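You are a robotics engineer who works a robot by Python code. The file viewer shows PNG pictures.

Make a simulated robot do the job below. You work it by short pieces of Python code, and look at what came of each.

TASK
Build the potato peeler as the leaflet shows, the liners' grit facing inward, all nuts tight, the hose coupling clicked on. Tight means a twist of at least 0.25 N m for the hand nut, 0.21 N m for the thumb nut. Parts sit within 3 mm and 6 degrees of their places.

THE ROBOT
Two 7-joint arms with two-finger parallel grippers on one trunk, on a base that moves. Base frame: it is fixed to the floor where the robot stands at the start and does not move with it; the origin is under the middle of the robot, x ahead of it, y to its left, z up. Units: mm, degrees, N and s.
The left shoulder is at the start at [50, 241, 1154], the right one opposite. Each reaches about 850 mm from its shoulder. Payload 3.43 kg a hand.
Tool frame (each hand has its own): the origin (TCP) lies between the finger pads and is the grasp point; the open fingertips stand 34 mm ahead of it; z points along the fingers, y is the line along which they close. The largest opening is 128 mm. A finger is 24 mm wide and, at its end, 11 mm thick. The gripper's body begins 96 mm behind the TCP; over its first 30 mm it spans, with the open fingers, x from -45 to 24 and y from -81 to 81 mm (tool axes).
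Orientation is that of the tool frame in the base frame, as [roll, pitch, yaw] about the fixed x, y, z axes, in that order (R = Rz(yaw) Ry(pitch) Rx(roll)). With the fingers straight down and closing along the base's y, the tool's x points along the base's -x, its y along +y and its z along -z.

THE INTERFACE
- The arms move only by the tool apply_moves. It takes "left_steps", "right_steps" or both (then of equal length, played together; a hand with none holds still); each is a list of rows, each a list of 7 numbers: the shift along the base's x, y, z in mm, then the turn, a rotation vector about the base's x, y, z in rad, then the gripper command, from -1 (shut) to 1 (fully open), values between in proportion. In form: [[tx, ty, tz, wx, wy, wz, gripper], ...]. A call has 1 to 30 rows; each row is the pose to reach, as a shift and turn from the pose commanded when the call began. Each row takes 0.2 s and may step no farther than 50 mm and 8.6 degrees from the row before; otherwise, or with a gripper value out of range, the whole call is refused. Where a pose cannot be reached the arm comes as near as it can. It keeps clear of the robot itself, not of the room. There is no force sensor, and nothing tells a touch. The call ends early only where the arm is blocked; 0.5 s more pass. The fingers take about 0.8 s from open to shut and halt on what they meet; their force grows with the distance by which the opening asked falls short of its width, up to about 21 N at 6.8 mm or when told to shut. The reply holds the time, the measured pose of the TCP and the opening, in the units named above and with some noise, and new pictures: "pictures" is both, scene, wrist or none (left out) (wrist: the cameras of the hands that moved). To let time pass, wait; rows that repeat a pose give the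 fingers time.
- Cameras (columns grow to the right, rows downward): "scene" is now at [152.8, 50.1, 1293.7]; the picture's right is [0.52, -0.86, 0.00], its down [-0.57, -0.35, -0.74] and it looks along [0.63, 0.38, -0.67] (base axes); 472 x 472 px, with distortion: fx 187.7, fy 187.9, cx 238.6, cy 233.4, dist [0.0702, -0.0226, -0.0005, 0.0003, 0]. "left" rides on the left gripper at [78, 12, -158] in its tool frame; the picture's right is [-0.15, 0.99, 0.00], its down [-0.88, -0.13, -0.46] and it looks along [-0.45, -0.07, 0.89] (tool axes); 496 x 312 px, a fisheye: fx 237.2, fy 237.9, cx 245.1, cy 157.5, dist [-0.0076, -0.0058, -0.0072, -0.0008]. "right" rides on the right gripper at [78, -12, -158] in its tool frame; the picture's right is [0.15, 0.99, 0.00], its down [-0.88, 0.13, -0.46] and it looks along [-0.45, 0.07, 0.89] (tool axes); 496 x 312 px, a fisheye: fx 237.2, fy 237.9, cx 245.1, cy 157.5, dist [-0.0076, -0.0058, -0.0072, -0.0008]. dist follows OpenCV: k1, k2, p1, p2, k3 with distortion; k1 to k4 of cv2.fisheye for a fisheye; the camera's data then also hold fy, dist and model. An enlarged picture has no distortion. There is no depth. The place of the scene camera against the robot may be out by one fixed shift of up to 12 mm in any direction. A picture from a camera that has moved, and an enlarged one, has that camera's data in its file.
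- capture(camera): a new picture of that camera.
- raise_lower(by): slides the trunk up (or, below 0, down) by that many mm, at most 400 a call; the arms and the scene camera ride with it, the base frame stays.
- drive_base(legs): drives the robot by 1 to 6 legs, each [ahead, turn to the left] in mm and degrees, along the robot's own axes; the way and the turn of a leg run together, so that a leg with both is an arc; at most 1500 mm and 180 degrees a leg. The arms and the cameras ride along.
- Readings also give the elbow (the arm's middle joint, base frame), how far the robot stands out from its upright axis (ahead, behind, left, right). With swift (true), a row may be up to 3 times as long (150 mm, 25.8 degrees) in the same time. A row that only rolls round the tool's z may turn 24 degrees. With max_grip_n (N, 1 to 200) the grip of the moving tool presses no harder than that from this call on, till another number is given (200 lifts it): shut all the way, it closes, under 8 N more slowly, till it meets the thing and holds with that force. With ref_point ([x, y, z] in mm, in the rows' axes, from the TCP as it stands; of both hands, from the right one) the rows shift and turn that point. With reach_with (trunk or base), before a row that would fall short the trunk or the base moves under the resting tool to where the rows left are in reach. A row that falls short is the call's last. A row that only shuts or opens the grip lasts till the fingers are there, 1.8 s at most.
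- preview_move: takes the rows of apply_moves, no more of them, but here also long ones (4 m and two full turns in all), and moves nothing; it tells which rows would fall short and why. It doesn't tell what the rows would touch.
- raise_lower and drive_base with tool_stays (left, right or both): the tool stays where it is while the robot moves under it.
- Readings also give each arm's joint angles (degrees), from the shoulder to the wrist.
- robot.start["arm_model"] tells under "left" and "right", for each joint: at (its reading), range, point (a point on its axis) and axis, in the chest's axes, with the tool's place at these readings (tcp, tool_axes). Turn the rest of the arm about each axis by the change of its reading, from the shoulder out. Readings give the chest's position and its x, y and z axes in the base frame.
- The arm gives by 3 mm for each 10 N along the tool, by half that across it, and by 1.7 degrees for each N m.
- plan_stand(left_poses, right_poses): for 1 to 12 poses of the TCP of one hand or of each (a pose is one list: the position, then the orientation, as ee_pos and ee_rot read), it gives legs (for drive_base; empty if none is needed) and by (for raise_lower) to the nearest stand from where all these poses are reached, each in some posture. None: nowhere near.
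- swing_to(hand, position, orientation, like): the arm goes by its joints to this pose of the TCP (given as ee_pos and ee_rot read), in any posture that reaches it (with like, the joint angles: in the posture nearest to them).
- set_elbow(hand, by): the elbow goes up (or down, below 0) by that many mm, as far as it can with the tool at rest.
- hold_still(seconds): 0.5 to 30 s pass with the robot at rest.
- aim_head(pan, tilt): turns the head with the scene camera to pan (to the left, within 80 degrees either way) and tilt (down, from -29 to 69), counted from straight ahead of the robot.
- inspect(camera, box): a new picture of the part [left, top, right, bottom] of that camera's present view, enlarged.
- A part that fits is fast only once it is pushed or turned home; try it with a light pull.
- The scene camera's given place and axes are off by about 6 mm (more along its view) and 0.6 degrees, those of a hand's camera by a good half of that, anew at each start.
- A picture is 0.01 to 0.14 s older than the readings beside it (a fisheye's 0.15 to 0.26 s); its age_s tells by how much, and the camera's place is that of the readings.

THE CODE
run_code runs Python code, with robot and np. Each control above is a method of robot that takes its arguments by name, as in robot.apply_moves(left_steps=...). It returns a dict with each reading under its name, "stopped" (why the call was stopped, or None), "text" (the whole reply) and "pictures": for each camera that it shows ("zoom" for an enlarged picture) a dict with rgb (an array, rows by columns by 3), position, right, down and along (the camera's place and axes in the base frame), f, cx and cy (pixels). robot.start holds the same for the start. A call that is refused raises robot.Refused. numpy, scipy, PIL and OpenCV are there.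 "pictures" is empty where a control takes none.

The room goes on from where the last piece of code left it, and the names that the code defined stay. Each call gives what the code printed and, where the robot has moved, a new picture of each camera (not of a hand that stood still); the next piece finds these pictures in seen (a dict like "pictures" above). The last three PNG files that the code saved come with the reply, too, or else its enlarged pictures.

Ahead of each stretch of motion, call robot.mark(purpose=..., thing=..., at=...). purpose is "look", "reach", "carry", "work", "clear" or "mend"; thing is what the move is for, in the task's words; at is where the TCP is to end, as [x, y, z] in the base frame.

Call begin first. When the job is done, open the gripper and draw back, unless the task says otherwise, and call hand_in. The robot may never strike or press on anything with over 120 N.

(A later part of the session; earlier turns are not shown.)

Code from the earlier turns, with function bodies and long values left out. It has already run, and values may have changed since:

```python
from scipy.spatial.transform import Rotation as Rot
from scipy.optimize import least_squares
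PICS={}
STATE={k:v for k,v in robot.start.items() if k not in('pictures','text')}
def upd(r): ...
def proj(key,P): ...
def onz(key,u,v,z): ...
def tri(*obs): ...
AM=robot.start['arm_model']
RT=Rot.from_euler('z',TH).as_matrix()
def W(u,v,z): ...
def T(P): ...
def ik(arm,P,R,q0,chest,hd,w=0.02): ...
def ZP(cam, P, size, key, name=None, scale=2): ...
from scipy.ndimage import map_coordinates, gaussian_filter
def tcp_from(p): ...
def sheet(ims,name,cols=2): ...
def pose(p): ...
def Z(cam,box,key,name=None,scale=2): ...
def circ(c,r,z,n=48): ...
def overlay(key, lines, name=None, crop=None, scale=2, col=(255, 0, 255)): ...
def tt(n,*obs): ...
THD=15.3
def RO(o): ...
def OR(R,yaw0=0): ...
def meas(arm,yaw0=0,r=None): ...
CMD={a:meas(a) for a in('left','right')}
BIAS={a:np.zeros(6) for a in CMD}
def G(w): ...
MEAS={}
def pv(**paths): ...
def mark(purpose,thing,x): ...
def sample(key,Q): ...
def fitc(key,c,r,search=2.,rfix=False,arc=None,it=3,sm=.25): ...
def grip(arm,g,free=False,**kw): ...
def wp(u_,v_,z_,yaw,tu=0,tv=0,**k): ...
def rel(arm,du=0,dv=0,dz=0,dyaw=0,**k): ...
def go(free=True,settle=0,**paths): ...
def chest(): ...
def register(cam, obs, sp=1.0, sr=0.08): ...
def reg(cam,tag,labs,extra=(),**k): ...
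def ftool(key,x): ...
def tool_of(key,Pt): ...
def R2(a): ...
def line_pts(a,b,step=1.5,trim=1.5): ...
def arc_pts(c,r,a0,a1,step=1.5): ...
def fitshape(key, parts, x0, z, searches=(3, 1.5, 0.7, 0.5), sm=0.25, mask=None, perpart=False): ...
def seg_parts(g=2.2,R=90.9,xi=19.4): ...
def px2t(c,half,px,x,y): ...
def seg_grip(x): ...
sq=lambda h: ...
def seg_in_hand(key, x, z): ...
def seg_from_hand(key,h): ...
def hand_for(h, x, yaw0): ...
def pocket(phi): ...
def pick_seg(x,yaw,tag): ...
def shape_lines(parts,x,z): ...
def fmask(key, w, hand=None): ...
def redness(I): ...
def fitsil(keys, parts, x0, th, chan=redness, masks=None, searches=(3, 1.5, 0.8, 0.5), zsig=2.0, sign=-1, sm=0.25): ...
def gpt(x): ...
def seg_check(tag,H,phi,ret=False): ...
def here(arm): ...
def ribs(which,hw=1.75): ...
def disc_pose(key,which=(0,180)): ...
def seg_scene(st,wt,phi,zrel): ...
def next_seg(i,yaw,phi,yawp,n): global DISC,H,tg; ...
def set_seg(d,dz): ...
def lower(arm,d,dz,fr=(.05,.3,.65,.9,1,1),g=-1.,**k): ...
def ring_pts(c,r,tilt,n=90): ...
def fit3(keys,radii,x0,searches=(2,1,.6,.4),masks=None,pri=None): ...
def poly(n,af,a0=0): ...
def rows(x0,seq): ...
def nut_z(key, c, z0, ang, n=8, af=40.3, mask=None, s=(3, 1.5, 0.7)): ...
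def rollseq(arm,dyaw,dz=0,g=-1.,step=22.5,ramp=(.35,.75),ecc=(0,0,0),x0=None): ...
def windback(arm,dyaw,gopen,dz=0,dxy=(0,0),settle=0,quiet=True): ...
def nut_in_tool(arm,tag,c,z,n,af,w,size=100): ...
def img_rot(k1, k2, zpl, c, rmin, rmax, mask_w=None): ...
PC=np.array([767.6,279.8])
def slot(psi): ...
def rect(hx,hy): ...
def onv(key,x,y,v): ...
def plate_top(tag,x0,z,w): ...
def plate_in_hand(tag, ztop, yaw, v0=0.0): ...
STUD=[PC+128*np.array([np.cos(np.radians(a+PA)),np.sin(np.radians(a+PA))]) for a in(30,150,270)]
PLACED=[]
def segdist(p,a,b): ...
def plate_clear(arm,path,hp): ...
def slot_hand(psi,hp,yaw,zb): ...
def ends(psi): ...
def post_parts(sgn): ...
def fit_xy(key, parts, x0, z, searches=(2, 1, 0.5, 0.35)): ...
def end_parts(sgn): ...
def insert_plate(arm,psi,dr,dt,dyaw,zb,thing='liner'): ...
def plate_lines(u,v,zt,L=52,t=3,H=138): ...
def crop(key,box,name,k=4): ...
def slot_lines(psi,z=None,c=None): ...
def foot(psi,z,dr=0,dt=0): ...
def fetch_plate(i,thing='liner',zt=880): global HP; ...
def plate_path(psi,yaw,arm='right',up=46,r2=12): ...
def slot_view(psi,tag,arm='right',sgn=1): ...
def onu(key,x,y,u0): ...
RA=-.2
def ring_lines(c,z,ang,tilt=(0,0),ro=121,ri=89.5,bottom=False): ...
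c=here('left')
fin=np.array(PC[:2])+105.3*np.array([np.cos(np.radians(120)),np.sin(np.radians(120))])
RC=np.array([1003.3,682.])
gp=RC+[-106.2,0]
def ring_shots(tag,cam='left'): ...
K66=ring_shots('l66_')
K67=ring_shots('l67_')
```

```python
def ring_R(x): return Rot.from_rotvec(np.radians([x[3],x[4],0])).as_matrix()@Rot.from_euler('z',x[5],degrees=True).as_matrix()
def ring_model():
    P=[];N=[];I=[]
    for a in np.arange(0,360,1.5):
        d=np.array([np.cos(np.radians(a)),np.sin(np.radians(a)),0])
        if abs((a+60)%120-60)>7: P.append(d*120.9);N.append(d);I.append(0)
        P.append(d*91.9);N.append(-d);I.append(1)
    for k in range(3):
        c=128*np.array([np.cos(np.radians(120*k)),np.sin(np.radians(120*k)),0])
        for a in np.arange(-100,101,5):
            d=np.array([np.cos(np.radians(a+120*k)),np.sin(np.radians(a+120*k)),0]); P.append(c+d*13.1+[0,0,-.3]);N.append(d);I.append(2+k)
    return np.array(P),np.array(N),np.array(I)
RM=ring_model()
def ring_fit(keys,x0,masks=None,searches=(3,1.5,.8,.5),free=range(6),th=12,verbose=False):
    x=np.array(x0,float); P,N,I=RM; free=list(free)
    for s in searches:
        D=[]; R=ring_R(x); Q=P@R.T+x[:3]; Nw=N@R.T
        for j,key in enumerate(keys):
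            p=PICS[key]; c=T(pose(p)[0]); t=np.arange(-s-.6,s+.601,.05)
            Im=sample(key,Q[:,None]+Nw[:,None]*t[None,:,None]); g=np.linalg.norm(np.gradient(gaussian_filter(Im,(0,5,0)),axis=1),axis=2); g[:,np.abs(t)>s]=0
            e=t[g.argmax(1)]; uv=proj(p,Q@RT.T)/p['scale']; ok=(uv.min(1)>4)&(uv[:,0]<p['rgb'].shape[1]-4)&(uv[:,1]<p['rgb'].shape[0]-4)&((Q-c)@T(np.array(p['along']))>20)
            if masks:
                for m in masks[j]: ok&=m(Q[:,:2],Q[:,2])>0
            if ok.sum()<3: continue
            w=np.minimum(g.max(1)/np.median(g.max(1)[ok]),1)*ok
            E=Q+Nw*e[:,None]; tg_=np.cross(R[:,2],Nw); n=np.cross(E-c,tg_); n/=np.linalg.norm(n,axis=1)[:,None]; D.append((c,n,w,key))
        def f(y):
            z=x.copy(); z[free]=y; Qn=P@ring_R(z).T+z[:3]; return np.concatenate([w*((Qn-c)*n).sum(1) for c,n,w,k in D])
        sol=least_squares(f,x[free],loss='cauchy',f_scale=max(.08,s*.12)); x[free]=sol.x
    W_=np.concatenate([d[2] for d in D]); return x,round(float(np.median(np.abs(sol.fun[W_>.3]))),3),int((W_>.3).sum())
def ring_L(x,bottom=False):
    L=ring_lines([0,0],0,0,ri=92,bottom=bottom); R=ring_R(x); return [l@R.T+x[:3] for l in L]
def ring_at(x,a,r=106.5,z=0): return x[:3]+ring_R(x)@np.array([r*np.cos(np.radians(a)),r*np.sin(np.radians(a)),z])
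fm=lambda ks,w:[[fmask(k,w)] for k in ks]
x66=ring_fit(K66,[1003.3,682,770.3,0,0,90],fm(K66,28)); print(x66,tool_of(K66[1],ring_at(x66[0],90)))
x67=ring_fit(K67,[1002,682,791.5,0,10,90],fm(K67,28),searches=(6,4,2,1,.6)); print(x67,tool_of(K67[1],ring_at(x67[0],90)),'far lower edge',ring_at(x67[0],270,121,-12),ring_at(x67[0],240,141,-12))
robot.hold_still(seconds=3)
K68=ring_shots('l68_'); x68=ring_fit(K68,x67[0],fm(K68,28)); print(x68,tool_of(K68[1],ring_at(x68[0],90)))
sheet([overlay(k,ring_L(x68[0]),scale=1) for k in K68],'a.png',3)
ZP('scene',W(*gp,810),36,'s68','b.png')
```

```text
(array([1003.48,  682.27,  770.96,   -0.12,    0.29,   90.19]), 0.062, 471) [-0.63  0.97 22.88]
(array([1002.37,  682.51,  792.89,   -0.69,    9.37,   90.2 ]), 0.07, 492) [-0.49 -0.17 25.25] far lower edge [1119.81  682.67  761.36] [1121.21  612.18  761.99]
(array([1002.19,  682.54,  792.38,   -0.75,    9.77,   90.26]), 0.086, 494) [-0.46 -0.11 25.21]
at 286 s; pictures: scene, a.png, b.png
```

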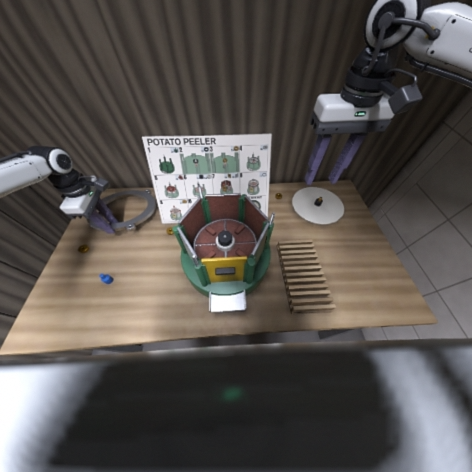

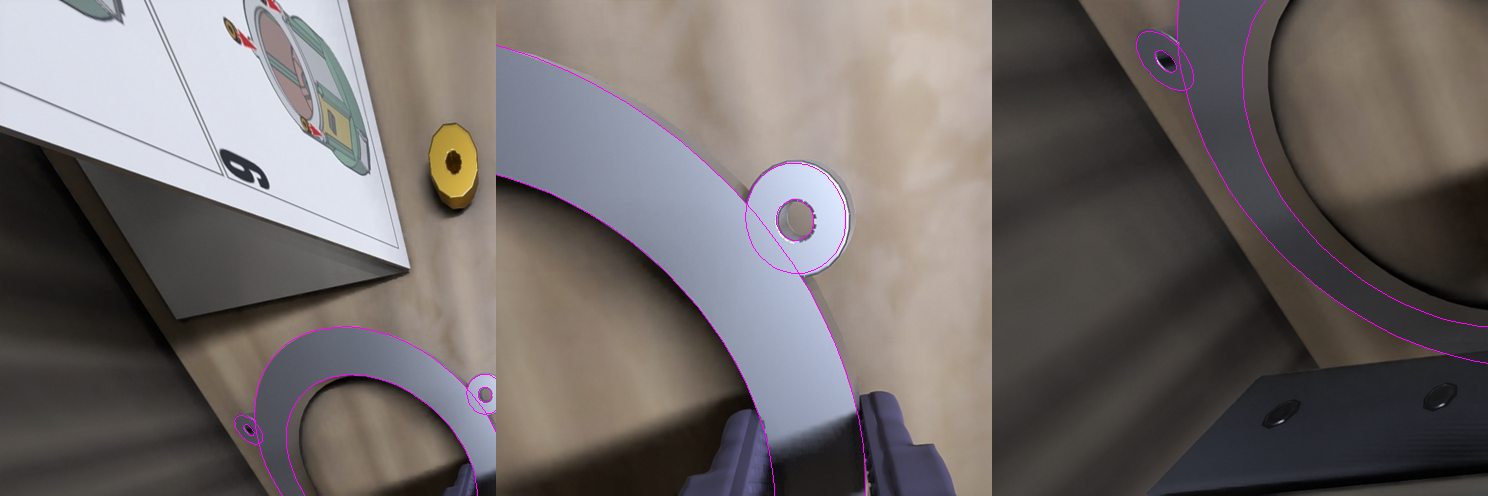

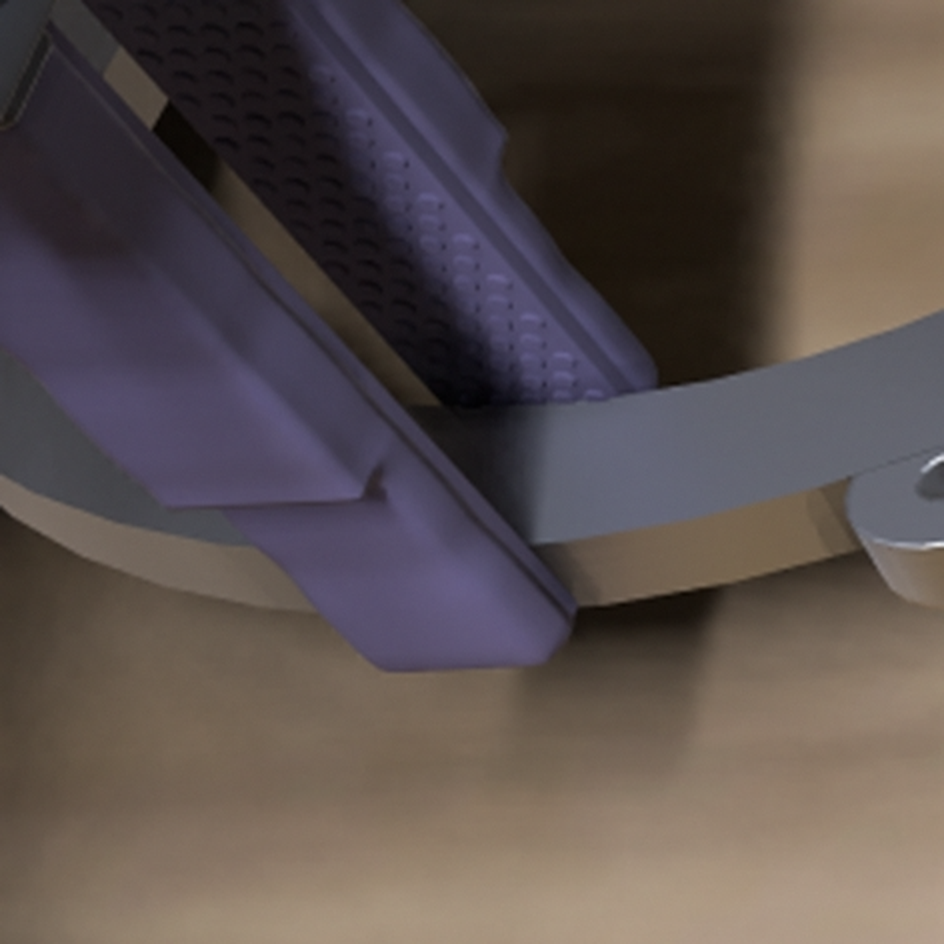

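```python
import linecache
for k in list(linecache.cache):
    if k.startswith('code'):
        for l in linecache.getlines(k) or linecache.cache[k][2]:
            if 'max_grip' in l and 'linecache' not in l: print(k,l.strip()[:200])
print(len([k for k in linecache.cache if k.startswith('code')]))
xs0=ring_fit(['s64_ring'],[1003.3,682,770.3,0,0,90],free=(0,1,5)); print(xs0)
ZP('scene',W(1003,682,800),85,'s69_ring')
m=[[fmask('s69_ring',28,K68[1])]]
xs=ring_fit(['s69_ring'],x68[0],m); print(xs,ring_at(xs[0],270,121,-12))
xs=ring_fit(['s69_ring']+K68,x68[0],m+fm(K68,28)); print(xs,ring_at(xs[0],270,121,-12))
ZP('scene',W(1110,650,765),36,'s69_far'); overlay('s69_far',[],'a.png')
ms=[]
for i in range(12):
    r=robot.capture(camera='left'); p=r['pictures']['left']; ms.append(np.r_[T(tcp_from(p)[0]),OR(tcp_from(p)[1],90)])
print(np.mean(ms,0),np.std(ms,0),CMD['left'],BIAS['left'])
```

```text
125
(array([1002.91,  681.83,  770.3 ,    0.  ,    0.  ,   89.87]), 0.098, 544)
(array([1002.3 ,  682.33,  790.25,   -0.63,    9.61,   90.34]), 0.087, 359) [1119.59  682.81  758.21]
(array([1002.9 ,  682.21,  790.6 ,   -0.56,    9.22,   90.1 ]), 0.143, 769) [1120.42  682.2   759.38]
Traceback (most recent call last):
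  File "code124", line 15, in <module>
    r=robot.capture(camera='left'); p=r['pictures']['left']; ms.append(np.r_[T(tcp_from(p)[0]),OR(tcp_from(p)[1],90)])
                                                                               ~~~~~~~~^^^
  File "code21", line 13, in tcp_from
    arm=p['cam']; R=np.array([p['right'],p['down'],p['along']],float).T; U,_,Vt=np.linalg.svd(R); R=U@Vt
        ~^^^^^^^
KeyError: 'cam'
at 286 s; pictures: a.png
```

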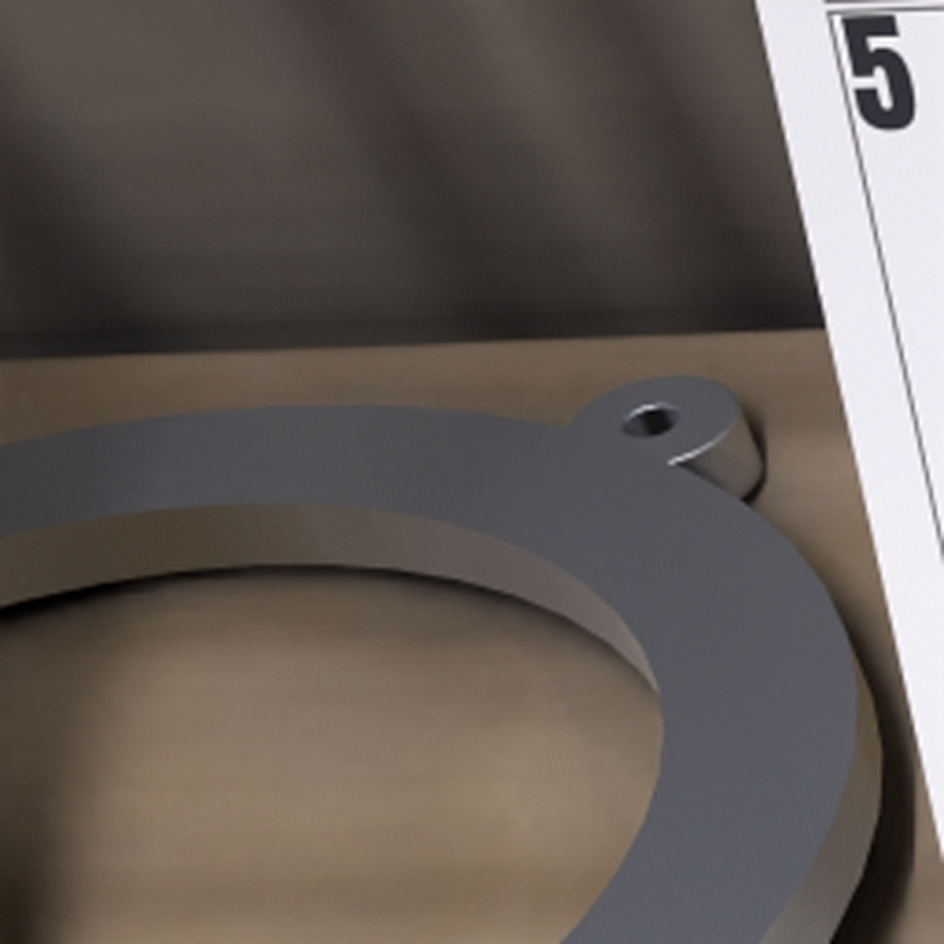

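```python
for k in('tmp','tmp2','tmp3'):
    p=PICS[k]; print(k,p['cam'],np.round(p['position']),np.round(p['along'],2))
print('out',tri(('tmp2',657,489),('tmp3',652,503)),'in',tri(('tmp2',592,482),('tmp3',562,523)),'notch',tri(('tmp2',755,350),('tmp3',521,240)),'knee',tri(('tmp2',638,591),('tmp3',797,665)))
sheet([overlay(k,[]) for k in('tmp','tmp2')],'a.png')
print('leaflet corner',T(onz('l66_a',388*2,(739-496)*2,758.5)),T(onz('l67_a',409*2,269*2,758.5)),T(onz('s64_ring',858,611,758.5)),'gusset back',T(onz('l66_a',99*2,(801-496)*2,758.5)))
print('nutM',T(onz('l66_a',441*2,(581-496)*2,773.5)),'nutL',tt('nutL',('l64_ring',147.5,342),('s64_ring',10,881)))
```

```text
tmp right [ 594.  440. 1109.] [ 0.42  0.18 -0.89]
tmp2 right [ 294.   16. 1288.] [ 0.45  0.07 -0.89]
tmp3 left [ 335.  457. 1224.] [ 0.45 -0.07 -0.89]
out (array([102.24, 158.86, 506.12]), [0.2, 0.2]) in (array([103.13,  97.08, 501.13]), [1.7, 1.7]) notch (array([ 40.95, 187.01, 624.54]), [1.4, 1.4]) knee (array([171.01, 182.65, 395.94]), [0.8, 0.8])
leaflet corner [938.36 528.97 758.5 ] [937.82 527.44 758.5 ] [939.13 531.6  758.5 ] gusset back [1131.53  530.71  758.5 ]
nutL [833.   774.15 773.86] [0.2, 0.2]
nutM [893.83 489.99 773.5 ] nutL [833.   774.15 773.86]
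at 286 s; pictures: a.png
```

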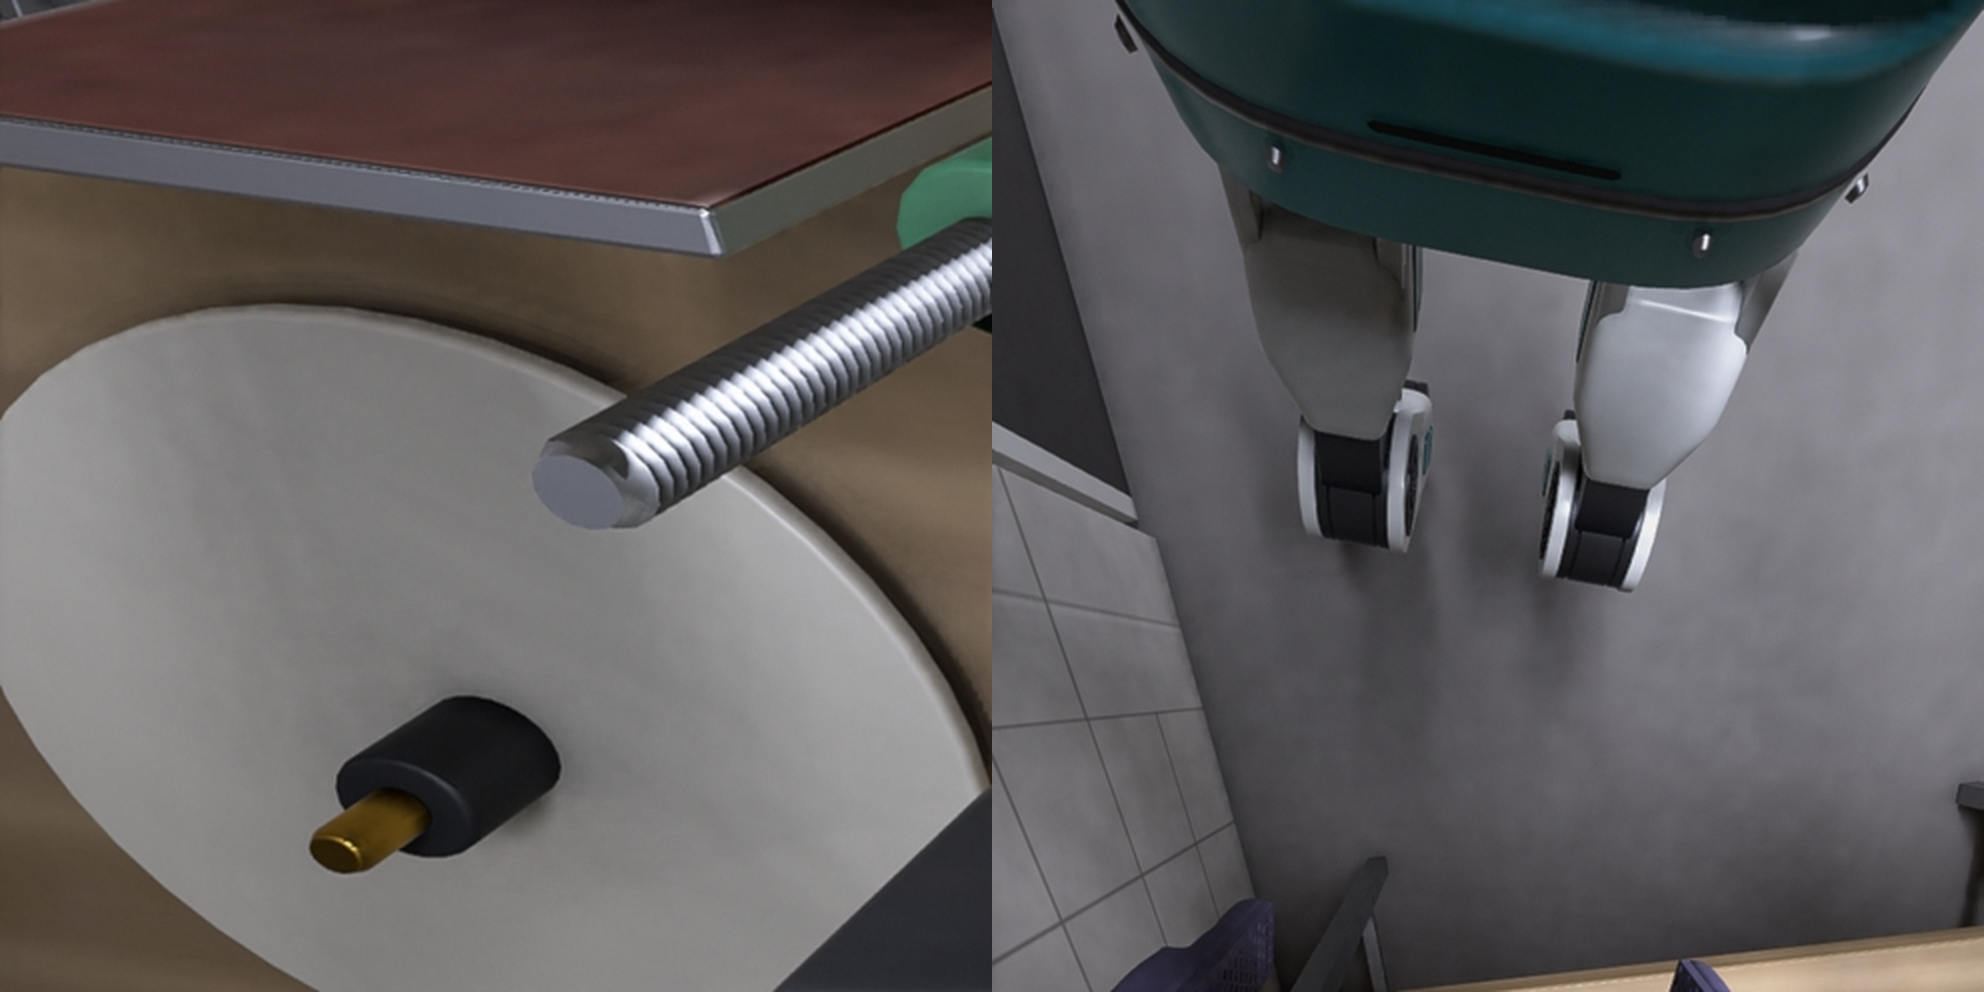

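```python
print('trestle R foot',T(onz('tmp2',388,860,0)),'L',T(onz('tmp2',973,790,0)))
ZP('scene',W(520,-20,700),90,'_a'); ZP('scene',W(520,570,700),90,'_b')
sheet([overlay(k,[]) for k in('tmp3','tmp2','_a','_b')],'a.png')
print(robot.start['text'][:900])
```

```text
trestle R foot [ 571.4  -276.15    0.  ] L [574.93 835.33   0.  ]
t: 0.0
left_ee_pos: [412.2, 446.6, 1065.6]
left_ee_rot: [179.9, 0.0, -179.9]
left_width: 127.8
left_joint angles: [-20.3, 117.7, 25.8, 94.9, 116.0, -90.6, 16.1]
left_elbow: [121.0, 511.9, 1291.2]
right_ee_pos: [370.9, 28.1, 1130.9]
right_ee_rot: [180.0, 0.1, 180.0]
right_width: 128.1
right_joint angles: [118.6, 7.6, -84.1, 87.1, -61.8, 100.1, -96.4]
right_elbow: [321.0, -264.2, 1305.3]
trunk travel left (down, up): [-325.0, 76.0]
robot x, y, heading: [2.2, 1.8, -0.2]
stands out: [458.0, 280.0, 579.0, 318.0]
chest position: [0.5, 0.7, 1153.4]
chest axes: [[1.0, 0.0, 0.0], [0.0, 1.0, 0.0], [0.0, 0.0, 1.0]]
head pan, tilt: [31.2, 42.1]
at 286 s; pictures: a.png
```

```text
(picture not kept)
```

```python
ch,hd=chest(); print(T(ch),hd-THD,AM['left']['range'],AM['right']['range'])
def test(S,z=1228):
    c=W(S[0],S[1],z); h=S[2]+THD; dv=lambda a:106.5*np.array([np.cos(np.radians(a)),np.sin(np.radians(a))]); R0=np.array([873,638]); pc=np.array(PC[:2])
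    for arm,n,p,yaw in[('left','ring',[*(R0+dv(68)),794],-22),('right','ring',[*(R0+dv(248)),794],-22),('left','ring up',[*(R0+dv(68)),1050],-22),('right','ring up',[*(R0+dv(248)),1050],-22),('left','ring on',[*(pc+dv(120)),1050],30),('right','ring on',[*(pc+dv(300)),1050],30),
      ('left','nutM',[894,490,795],60),('left','nutL',[833,774,795],60),('left','cpl',[714,658,800],0),('left','stFL',[657,343,1040],0),('left','stB',[878,344,1040],0),('right','stFL',[657,343,1040],0),('right','stR',[768,152,1040],0),('right','nutR',[1057,42,795],0),('right','lid',[999,-111,805],-30),('right','lidon',[*pc,1060],0),('left','cplon',[*pc,1080],0)]:
        q,e=ik(arm,W(*p),RO(np.array([yaw,0,0.])),STATE[arm+'_joint angles'],c,h); print(' ',arm,n,np.round(q).astype(int),round(e,1))
test((412,300,17))
```

```text
[ 319.77  273.   1229.5 ] -0.999722550814413 [[-66.0, 170.0], [-23.0, 147.0], [-147.0, 147.0], [2.0, 144.0], [-164.0, 164.0], [-115.0, 115.0], [-172.0, 172.0]] [[-66.0, 170.0], [-23.0, 147.0], [-147.0, 147.0], [2.0, 144.0], [-164.0, 164.0], [-115.0, 115.0], [-172.0, 172.0]]
  left ring [ 72  21 -96  37  90 -69 -22] 0.0
  right ring [  71  -16 -103   43  -98   72  -78] 0.0
  left ring up [ 96  30 -91  55  93 -95 -14] 0.0
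  right ring up [100 -10 -93  59 -79  91 -72] 0.0
  left ring on [ 99  10 -87 112 100 -91 115] 0.0
  right ring on [ 102   59  -91  126  -80   93 -126] 0.0
  left nutM [  73    8 -101   62   81  -71  100] 0.0
  left nutL [ 73  41 -98  65  86 -67  68] 0.0
  left cpl [  75   53 -109  107   71  -65   43] 0.0
  left stFL [ 98   5 -86 120  99 -90  98] 0.0
  left stB [ 96  -6 -89  67  95 -93  57] 0.0
  right stFL [106  17 -92 130 -76  82 -51] 0.0
  right stR [103  68 -93 139 -79  93 -92] 0.0
  right nutR [  72   46  -99   53  -87   65 -156] 0.0
  right lid [  73   67 -103   63  -82   61 -138] 0.0
  right lidon [106  39 -92 125 -76  89 -77] 0.0
  left cplon [101  -8 -84  87 100 -95  79] 0.0
at 286 s; pictures: none, as the robot has not moved
```

```python
c=here('left'); off=c[:2]-[1002.6,682.3]
P=lambda u,v,z,**k: wp(u+off[0],v+off[1],z,c[3],**k)
mark('mend','top ring',[875+off[0],639+off[1],795])
go(free=False,left=[P(940,660,824,r=30,v=20),P(905,651.5,812,r=15,v=20),P(875,639,796,v=14)],settle=1)
K70=ring_shots('l70_'); x70=ring_fit(K70,[875,639,771,0,0.5,90],fm(K70,28),searches=(6,4,2,1,.6)); print(x70,tool_of(K70[1],ring_at(x70[0],90)))
ZP('scene',W(875,639,770),110,'s70_ring'); overlay('s70_ring',ring_L(x70[0]),'b.png')
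```

```text
Traceback (most recent call last):
  File "code129", line 4, in <module>
    go(free=False,left=[P(940,660,824,r=30,v=20),P(905,651.5,812,r=15,v=20),P(875,639,796,v=14)],settle=1)
                        ~^^^^^^^^^^^^^^^^^^^^^^^
TypeError: <lambda>() got multiple values for argument 'v'
at 286 s; pictures: none, as the robot has not moved
```

```python
Pw=lambda a,b,z,**k: wp(a+off[0],b+off[1],z,c[3],**k)
mark('mend','top ring',[875+off[0],639+off[1],795])
go(free=False,left=[Pw(940,660,824,r=30,v=20),Pw(905,651.5,812,r=15,v=20),Pw(875,639,796,v=14)],settle=1)
K70=ring_shots('l70_'); x70=ring_fit(K70,[875,639,771,0,0.5,90],fm(K70,28),searches=(6,4,2,1,.6)); print(x70,tool_of(K70[1],ring_at(x70[0],90)))
ZP('scene',W(875,639,770),110,'s70_ring'); overlay('s70_ring',ring_L(x70[0]),'b.png')
```

```text
t=287.9 left n=10 at [770.44 639.26 796.7   89.91  -0.06  -0.2 ] err [ 0.55  0.98  0.7  -0.27 -0.06 -0.2 ] w 0.1 q [71, 61, -100, 90, 80, -63, 124] chest z 1228.2
(array([874.09, 639.23, 779.97,  -1.42,   3.44,  90.15]), 0.242, 496) [ 0.9   2.41 10.21]
at 288 s; pictures: scene, left, b.png
```

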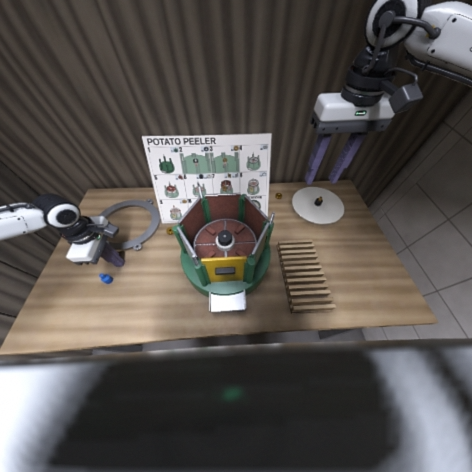

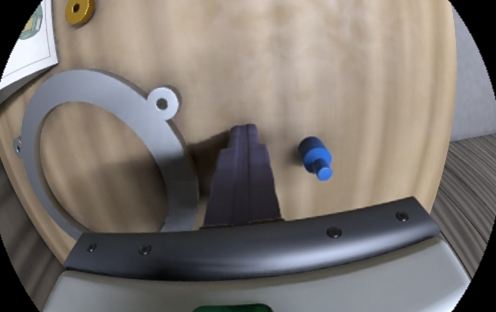

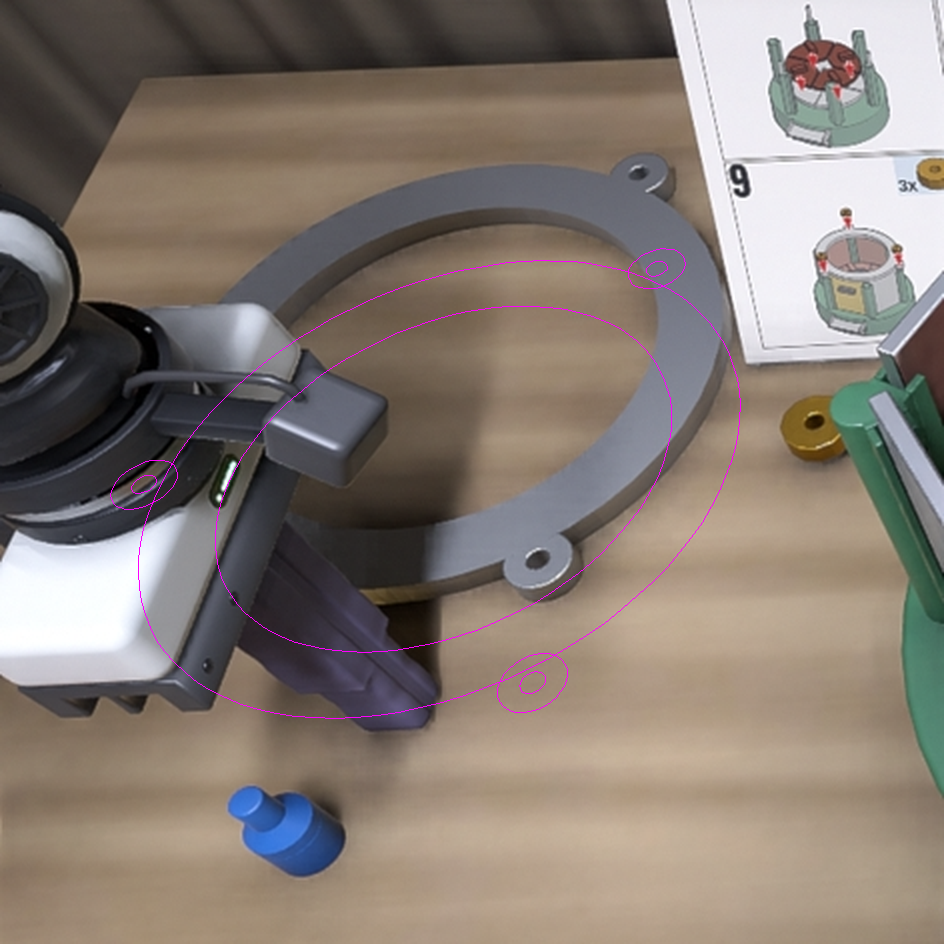

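```python
a=T(onz('s70_ring',537,560,770.3)); b=T(onz('s70_ring',638,173,770.3)); d=(b-a)[:2]; cen=(a+b)[:2]/2+R2(90)@d/np.linalg.norm(d)*64; an=np.degrees(np.arctan2(d[1],d[0]))+90; print(a,b,cen,an)
x70=ring_fit(K70,[*cen,770.5,0,0,an],fm(K70,1)); print(x70)
x70=ring_fit(['s70_ring'],[*cen,770.3,0,0,an],[[fmask('s70_ring',1,K70[1])]],free=(0,1,5)); print(x70)
overlay('s70_ring',ring_L(x70[0])+[circ([938.5,529],1,758.5),circ([894,490],14.5,773.5),circ([714.5,658.2],5.5,803.5)],'a.png')
ZP('left',W(714.5,658.2,785),70,'l70_cpl','b.png'); ZP('left',W(894,490,770),50,'l70_nM','c.png')
```

```text
[830.39 596.52 770.3 ] [1052.36  599.32  770.3 ] [940.57 661.91] 90.72360473829568
(array([940.06, 662.76, 771.68,  -0.15,   0.37,  90.89]), 0.075, 489)
(array([941.08, 661.98, 770.3 ,   0.  ,   0.  ,  90.44]), 0.106, 390)
at 288 s; pictures: a.png, b.png, c.png
```

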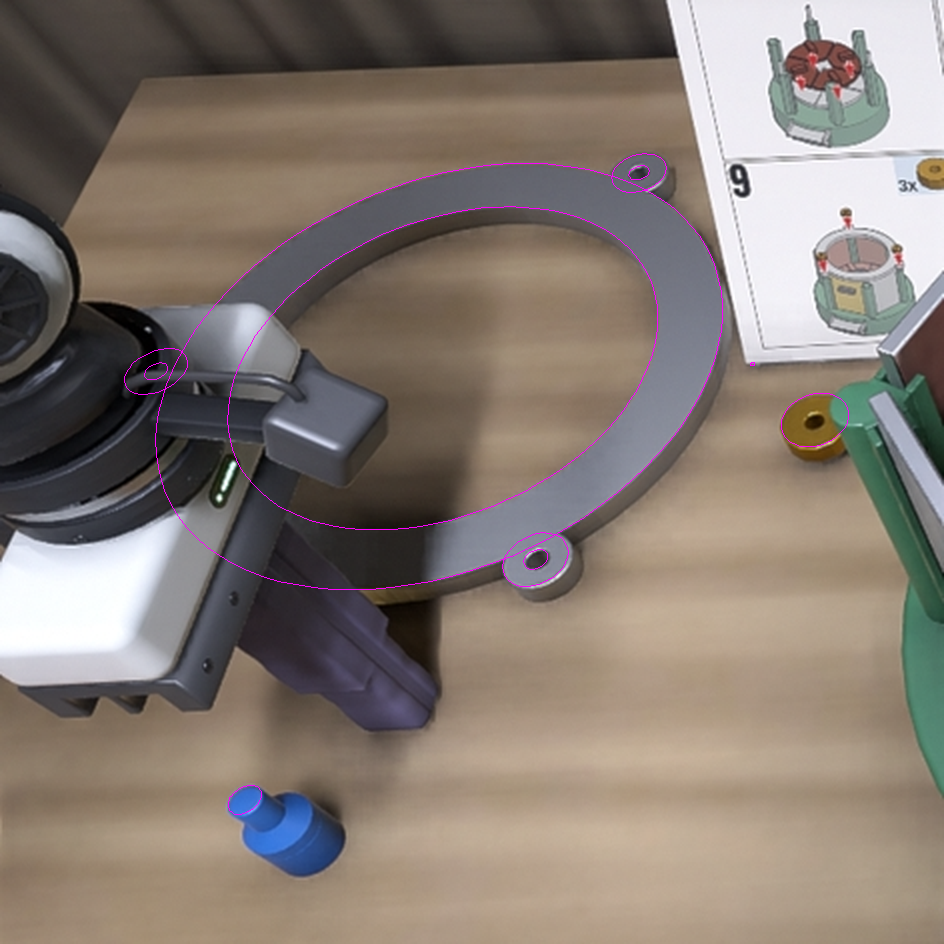

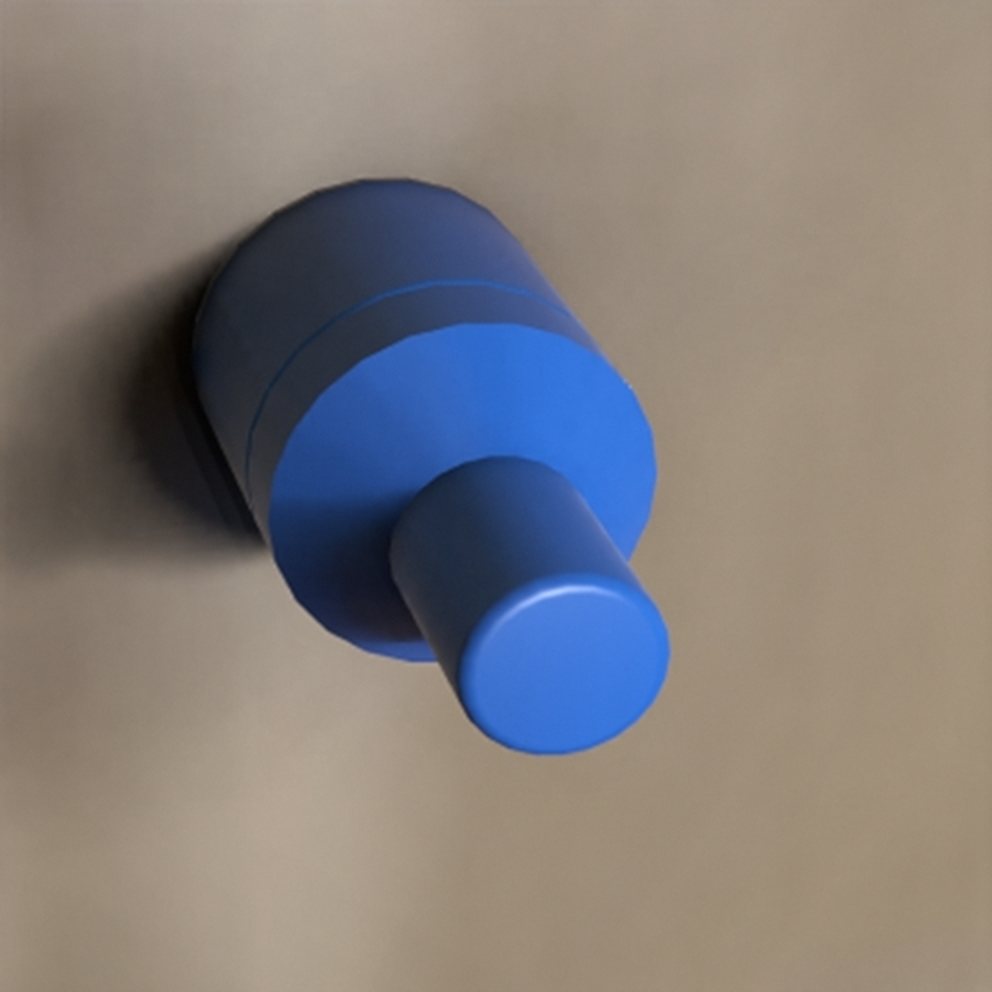

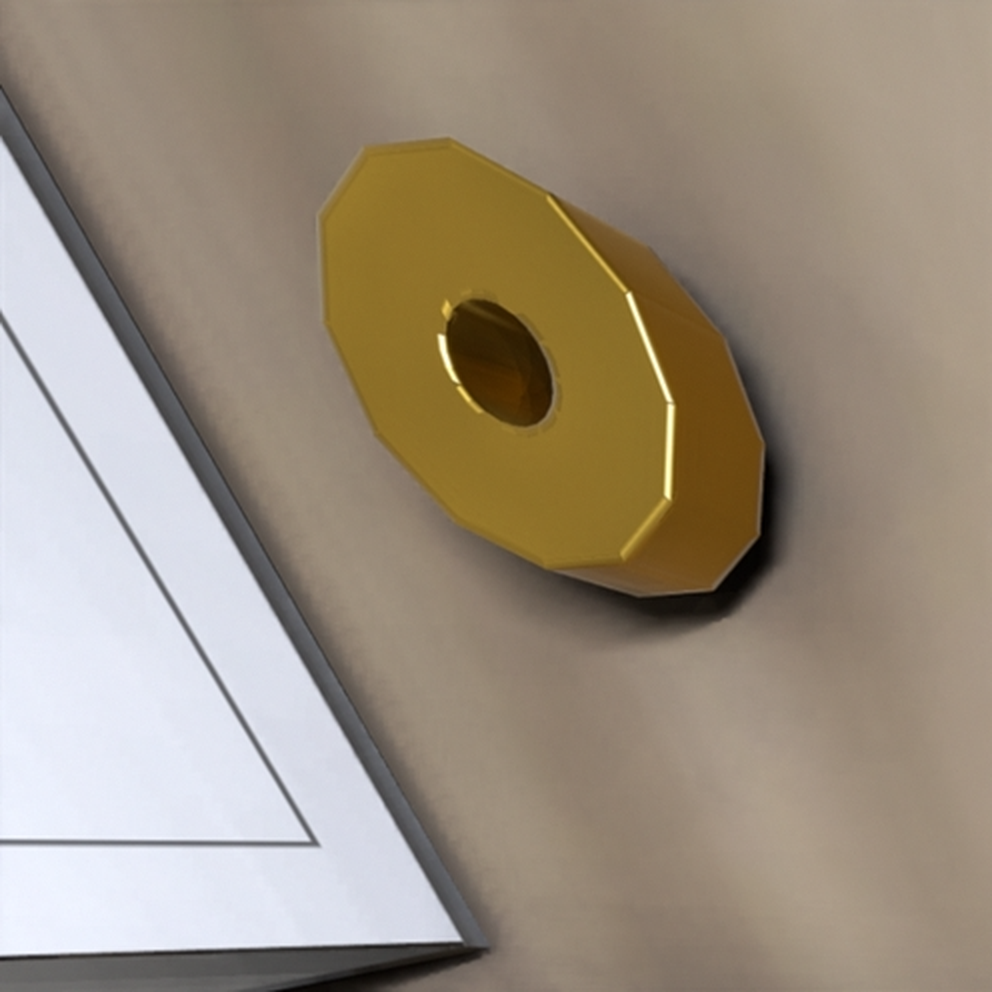

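```python
c=here('left'); d=np.array([-65,-22.5]); d/=np.linalg.norm(d); a=np.array([941,662])+73*d; b=np.array([876,639.5])+80*d
mark('mend','top ring',[*b,796])
go(free=False,left=[wp(c[0]+4,c[1],830,88,r=14),wp(*a,830,19,r=14),wp(*a,796,19,r=3,v=16),wp(*b,796,19,v=16)],settle=1)
ZP('scene',W(875,639,770),110,'s71_ring'); ZP('left',W(820,620,770),200,'l71'); x71=ring_fit(['s71_ring'],[876,639.5,770.3,0,0,90.5],[[fmask('s71_ring',1,'l71')]],free=(0,1,5),searches=(6,4,2,1,.6)); print(x71)
overlay('s71_ring',ring_L(x71[0]),'a.png')
```

```text
t=292.7 left n=22 at [800.33 612.73 795.31  18.77  -0.05  -0.2 ] err [-0.07 -0.6  -0.69 -0.23 -0.05 -0.2 ] w 0.1 q [74, 54, -102, 84, 82, -64, 53] chest z 1226.4
(array([876.99, 638.91, 770.3 ,   0.  ,   0.  ,  89.9 ]), 0.1, 349)
at 293 s; pictures: scene, left, a.png
```

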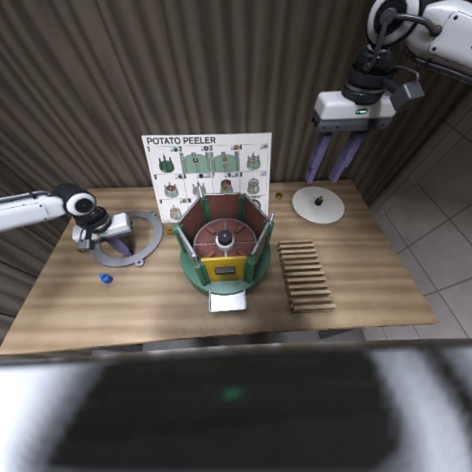

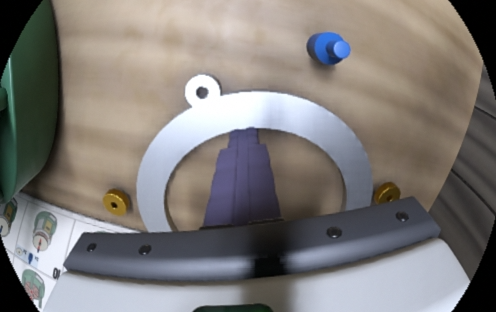

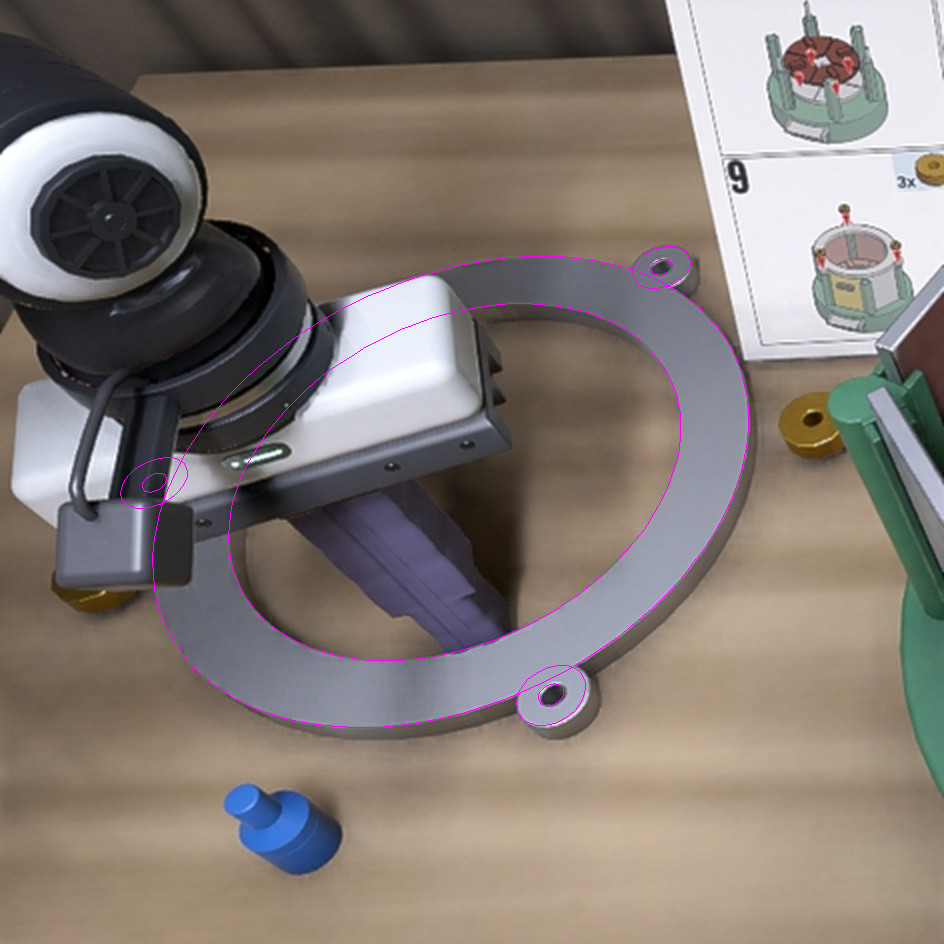

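```python
c=here('left'); mark('clear','top ring',[830,625,885])
go(left=[wp(c[0]+4,c[1]+1.5,830,19,r=15),wp(830,625,885,-10,g=G(50))])
mark('reach','top ring',[917,738,885])
r=upd(robot.drive_base(legs=[[0,18],[95,0]])); print(r['text'])
ch,hd=chest(); print(T(ch),hd-THD)
for a in CMD:
    m=meas(a,CMD[a][3]+18); CMD[a]=m-BIAS[a]; MEAS[a]=m; print(a,m,BIAS[a])
ZP('scene',W(*PC,960),150,'s72'); overlay('s72',sum([foot(p,968.2) for p in PLACED],[])+[circ(s,2.97,998.6) for s in STUD],'a.png')
ZP('scene',W(877,639,770),110,'s72_ring'); overlay('s72_ring',ring_L(x71[0]),'b.png')
```

```text
t=294.6 left n=8 at [829.92 624.61 884.18 -10.    -0.21  -0.26] err [-0.08 -0.39 -0.82 -0.   -0.21 -0.26] w 50.0 q [83, 55, -99, 84, 88, -74, 20] chest z 1226.6
t: 299.6
left_ee_pos: [525.1, 951.8, 883.5]
left_ee_rot: [-179.9, 0.2, -157.0]
left_width: 50.0
left_joint angles: [83.1, 55.4, -99.4, 84.1, 87.5, -74.4, 20.4]
left_elbow: [232.8, 917.8, 1199.1]
right_ee_pos: [847.8, 455.4, 1075.5]
right_ee_rot: [179.8, 0.0, -146.8]
right_width: 49.8
right_joint angles: [101.8, 41.5, -92.1, 86.4, -81.4, 96.2, -136.0]
right_elbow: [762.8, 169.4, 1274.2]
trunk travel left (down, up): [-397.0, 4.0]
robot x, y, heading: [287.2, 380.2, 32.0]
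stands out: [563.0, 280.0, 548.0, 495.0]
chest position: [289.3, 379.3, 1226.2]
chest axes: [[0.8482, 0.5297, 0.0], [-0.5297, 0.8482, 0.0], [0.0, 0.0, 1.0]]
head pan, tilt: [-3.0, 56.0]
stopped in leg 2: the robot was blocked (the scanner: something stands in the base's way); the commanded pose is now the measured one
[ 379.13  289.52 1226.2 ] 16.684734111517802
left [757.77 780.23 883.52   7.73  -0.03  -0.26] [ 0.03 -1.32 -0.53  0.06 -0.   -0.06]
right [ 939.02  214.82 1075.66   17.87    0.15    0.05] [-0.77 -0.59 -0.56 -0.08  0.14  0.12]
at 300 s; pictures: scene, right, left, a.png, b.png
```

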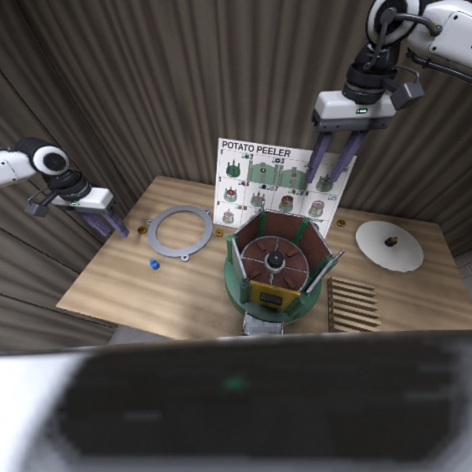

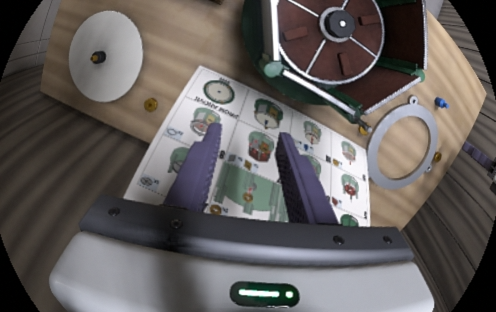

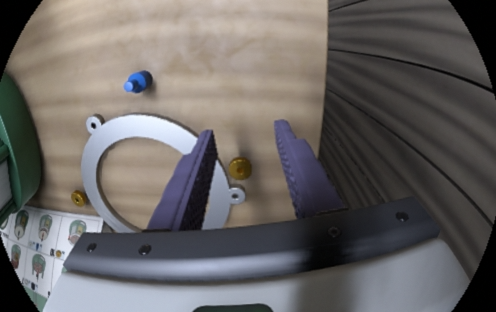

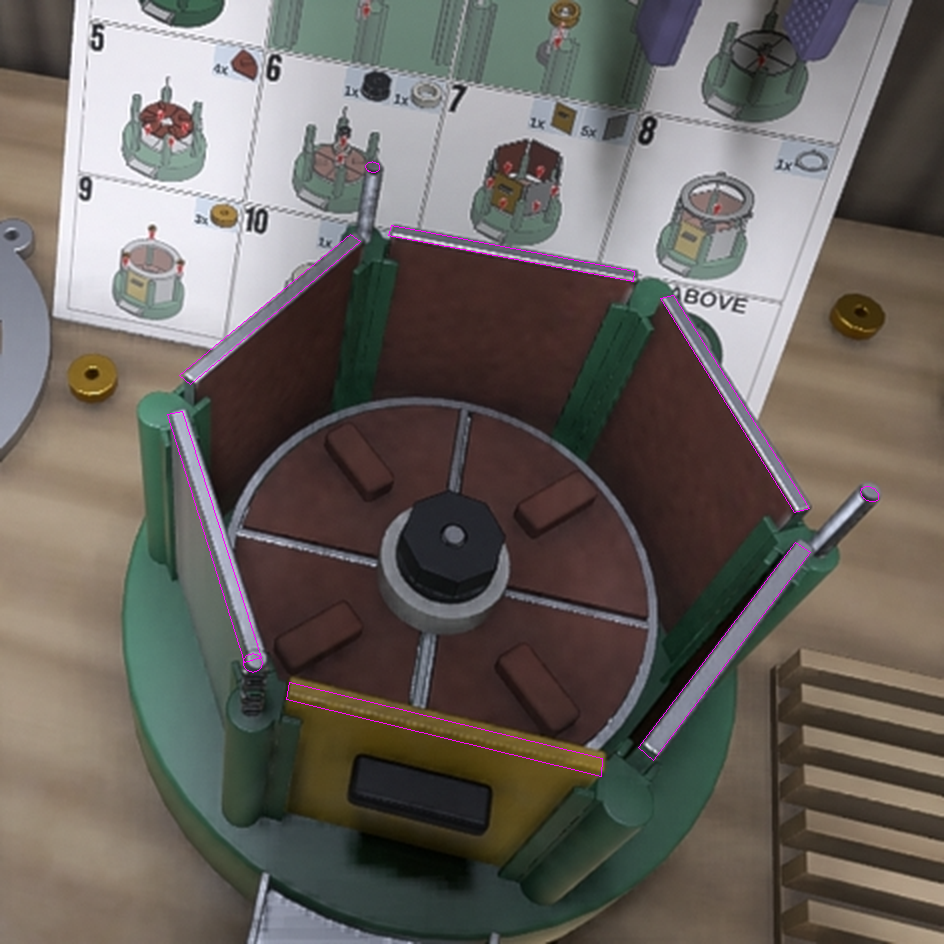

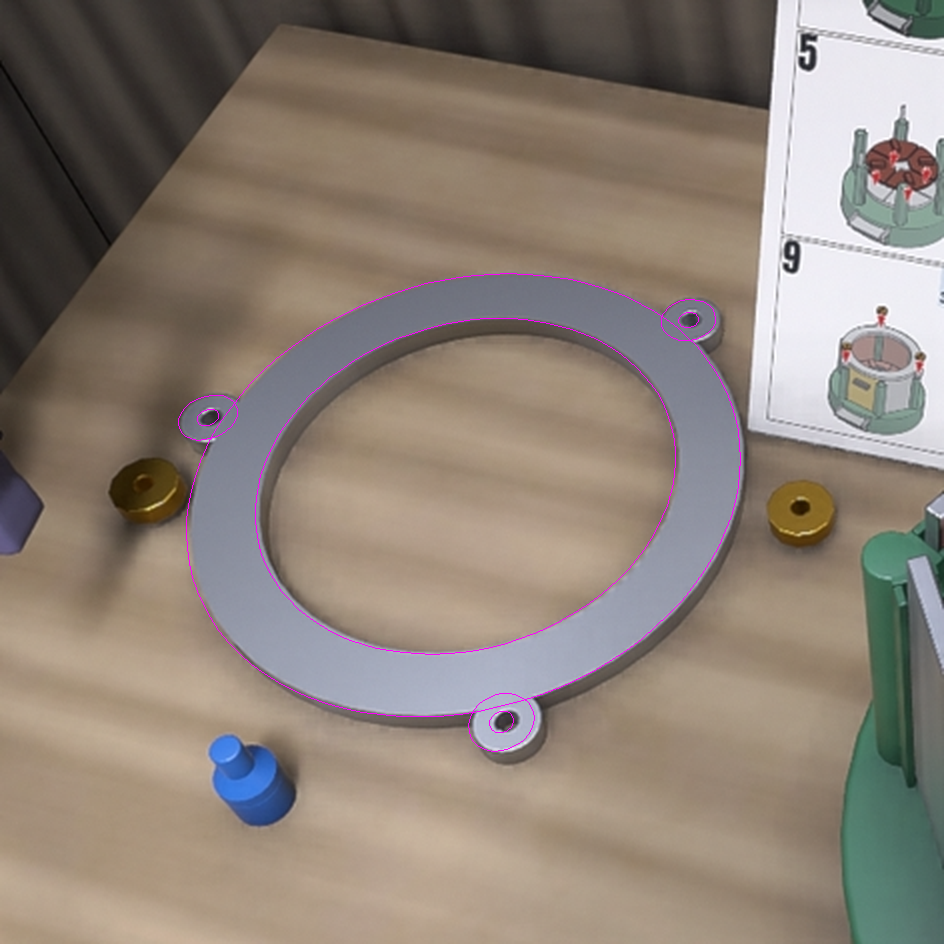

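```python
x72=ring_fit(['s72_ring'],x71[0],free=(0,1,5)); print(x72)
ZP('left',W(850,690,770),190,'l72_ring'); print(ring_fit(['l72_ring'],x71[0],[[fmask('l72_ring',50)]],free=(0,1,5)))
dv=lambda a,r=106.5:r*np.array([np.cos(np.radians(a)),np.sin(np.radians(a))]); R0=x72[0][:2]; pc=np.array(PC[:2])
for z in(1226,1180,1150):
    c=np.r_[ch[:2],z]; print(z)
    for arm,n,p,yaw in[('left','ring',[*(R0+dv(74)),794],-16),('right','ring',[*(R0+dv(254)),794],-16),('left','ring on',[*(pc+dv(120)),1050],30),('right','ring on',[*(pc+dv(300)),1050],30),
      ('left','nutM',[894,490,795],30),('right','nutR',[1057,42,795],-60),('right','lid',[999,-111,805],-60),('right','stR',[768,152,1040],0),('left','stFL',[657,343,1040],0)]:
        q,e=ik(arm,W(*p),RO(np.array([yaw,0,0.])),STATE[arm+'_joint angles'],c,hd); print(' ',arm,n,np.round(q).astype(int),round(e,1))
```

```text
(array([877.95, 637.77, 770.3 ,   0.  ,   0.  ,  90.26]), 0.121, 548)
(array([876.59, 638.91, 770.3 ,   0.  ,   0.  ,  90.27]), 0.112, 314)
1226
  left ring [ 72   7 -94   8  94 -70 -32] 5.8
  right ring [  67  -23  -91   22 -106   73 -100] 5.7
  left ring on [105  11 -94 107 104 -85 107] 0.0
  right ring on [ 101   55  -92  118  -81   94 -130] 0.0
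  left nutM [  73    3 -100   49   84  -71   61] 0.0
  right nutR [  72   36  -97   34  -84   68 -105] 0.0
  right lid [  72   60 -100   52  -81   64 -113] 0.0
  right stR [103  64 -93 131 -80  93 -96] 0.0
  left stFL [104   8 -92 116 103 -84  90] 0.0
1180
  left ring [ 77  15 -95  23  93 -75 -24] 0.1
  right ring [  76  -21 -101   29  -91   75  -96] 0.0
  left ring on [112  11 -93 104 112 -87 105] 0.0
  right ring on [ 106   54  -89  115  -75   99 -130] 0.0
  left nutM [ 78   6 -99  56  85 -75  64] 0.0
  right nutR [  77   41  -98   44  -85   72 -100] 0.0
  right lid [  78   64 -101   58  -83   69 -110] 0.0
  right stR [109  63 -90 129 -73  98 -96] 0.0
  left stFL [112   8 -89 114 111 -85  88] 0.0
1150
  left ring [ 80  19 -95  31  92 -77 -20] 0.0
  right ring [  79  -18 -100   35  -91   78  -93] 0.0
  left ring on [116  11 -92 102 116 -88 103] 0.0
  right ring on [ 109   53  -87  113  -72  102 -131] 0.0
  left nutM [ 81   8 -98  59  87 -77  65] 0.0
  right nutR [ 81  43 -98  48 -85  75 -98] 0.0
  right lid [  82   66 -101   61  -84   73 -109] 0.0
  right stR [113  62 -88 127 -68 101 -97] 0.0
  left stFL [116   9 -88 111 116 -87  86] 0.0
at 300 s; pictures: 1110_zoom.png
```

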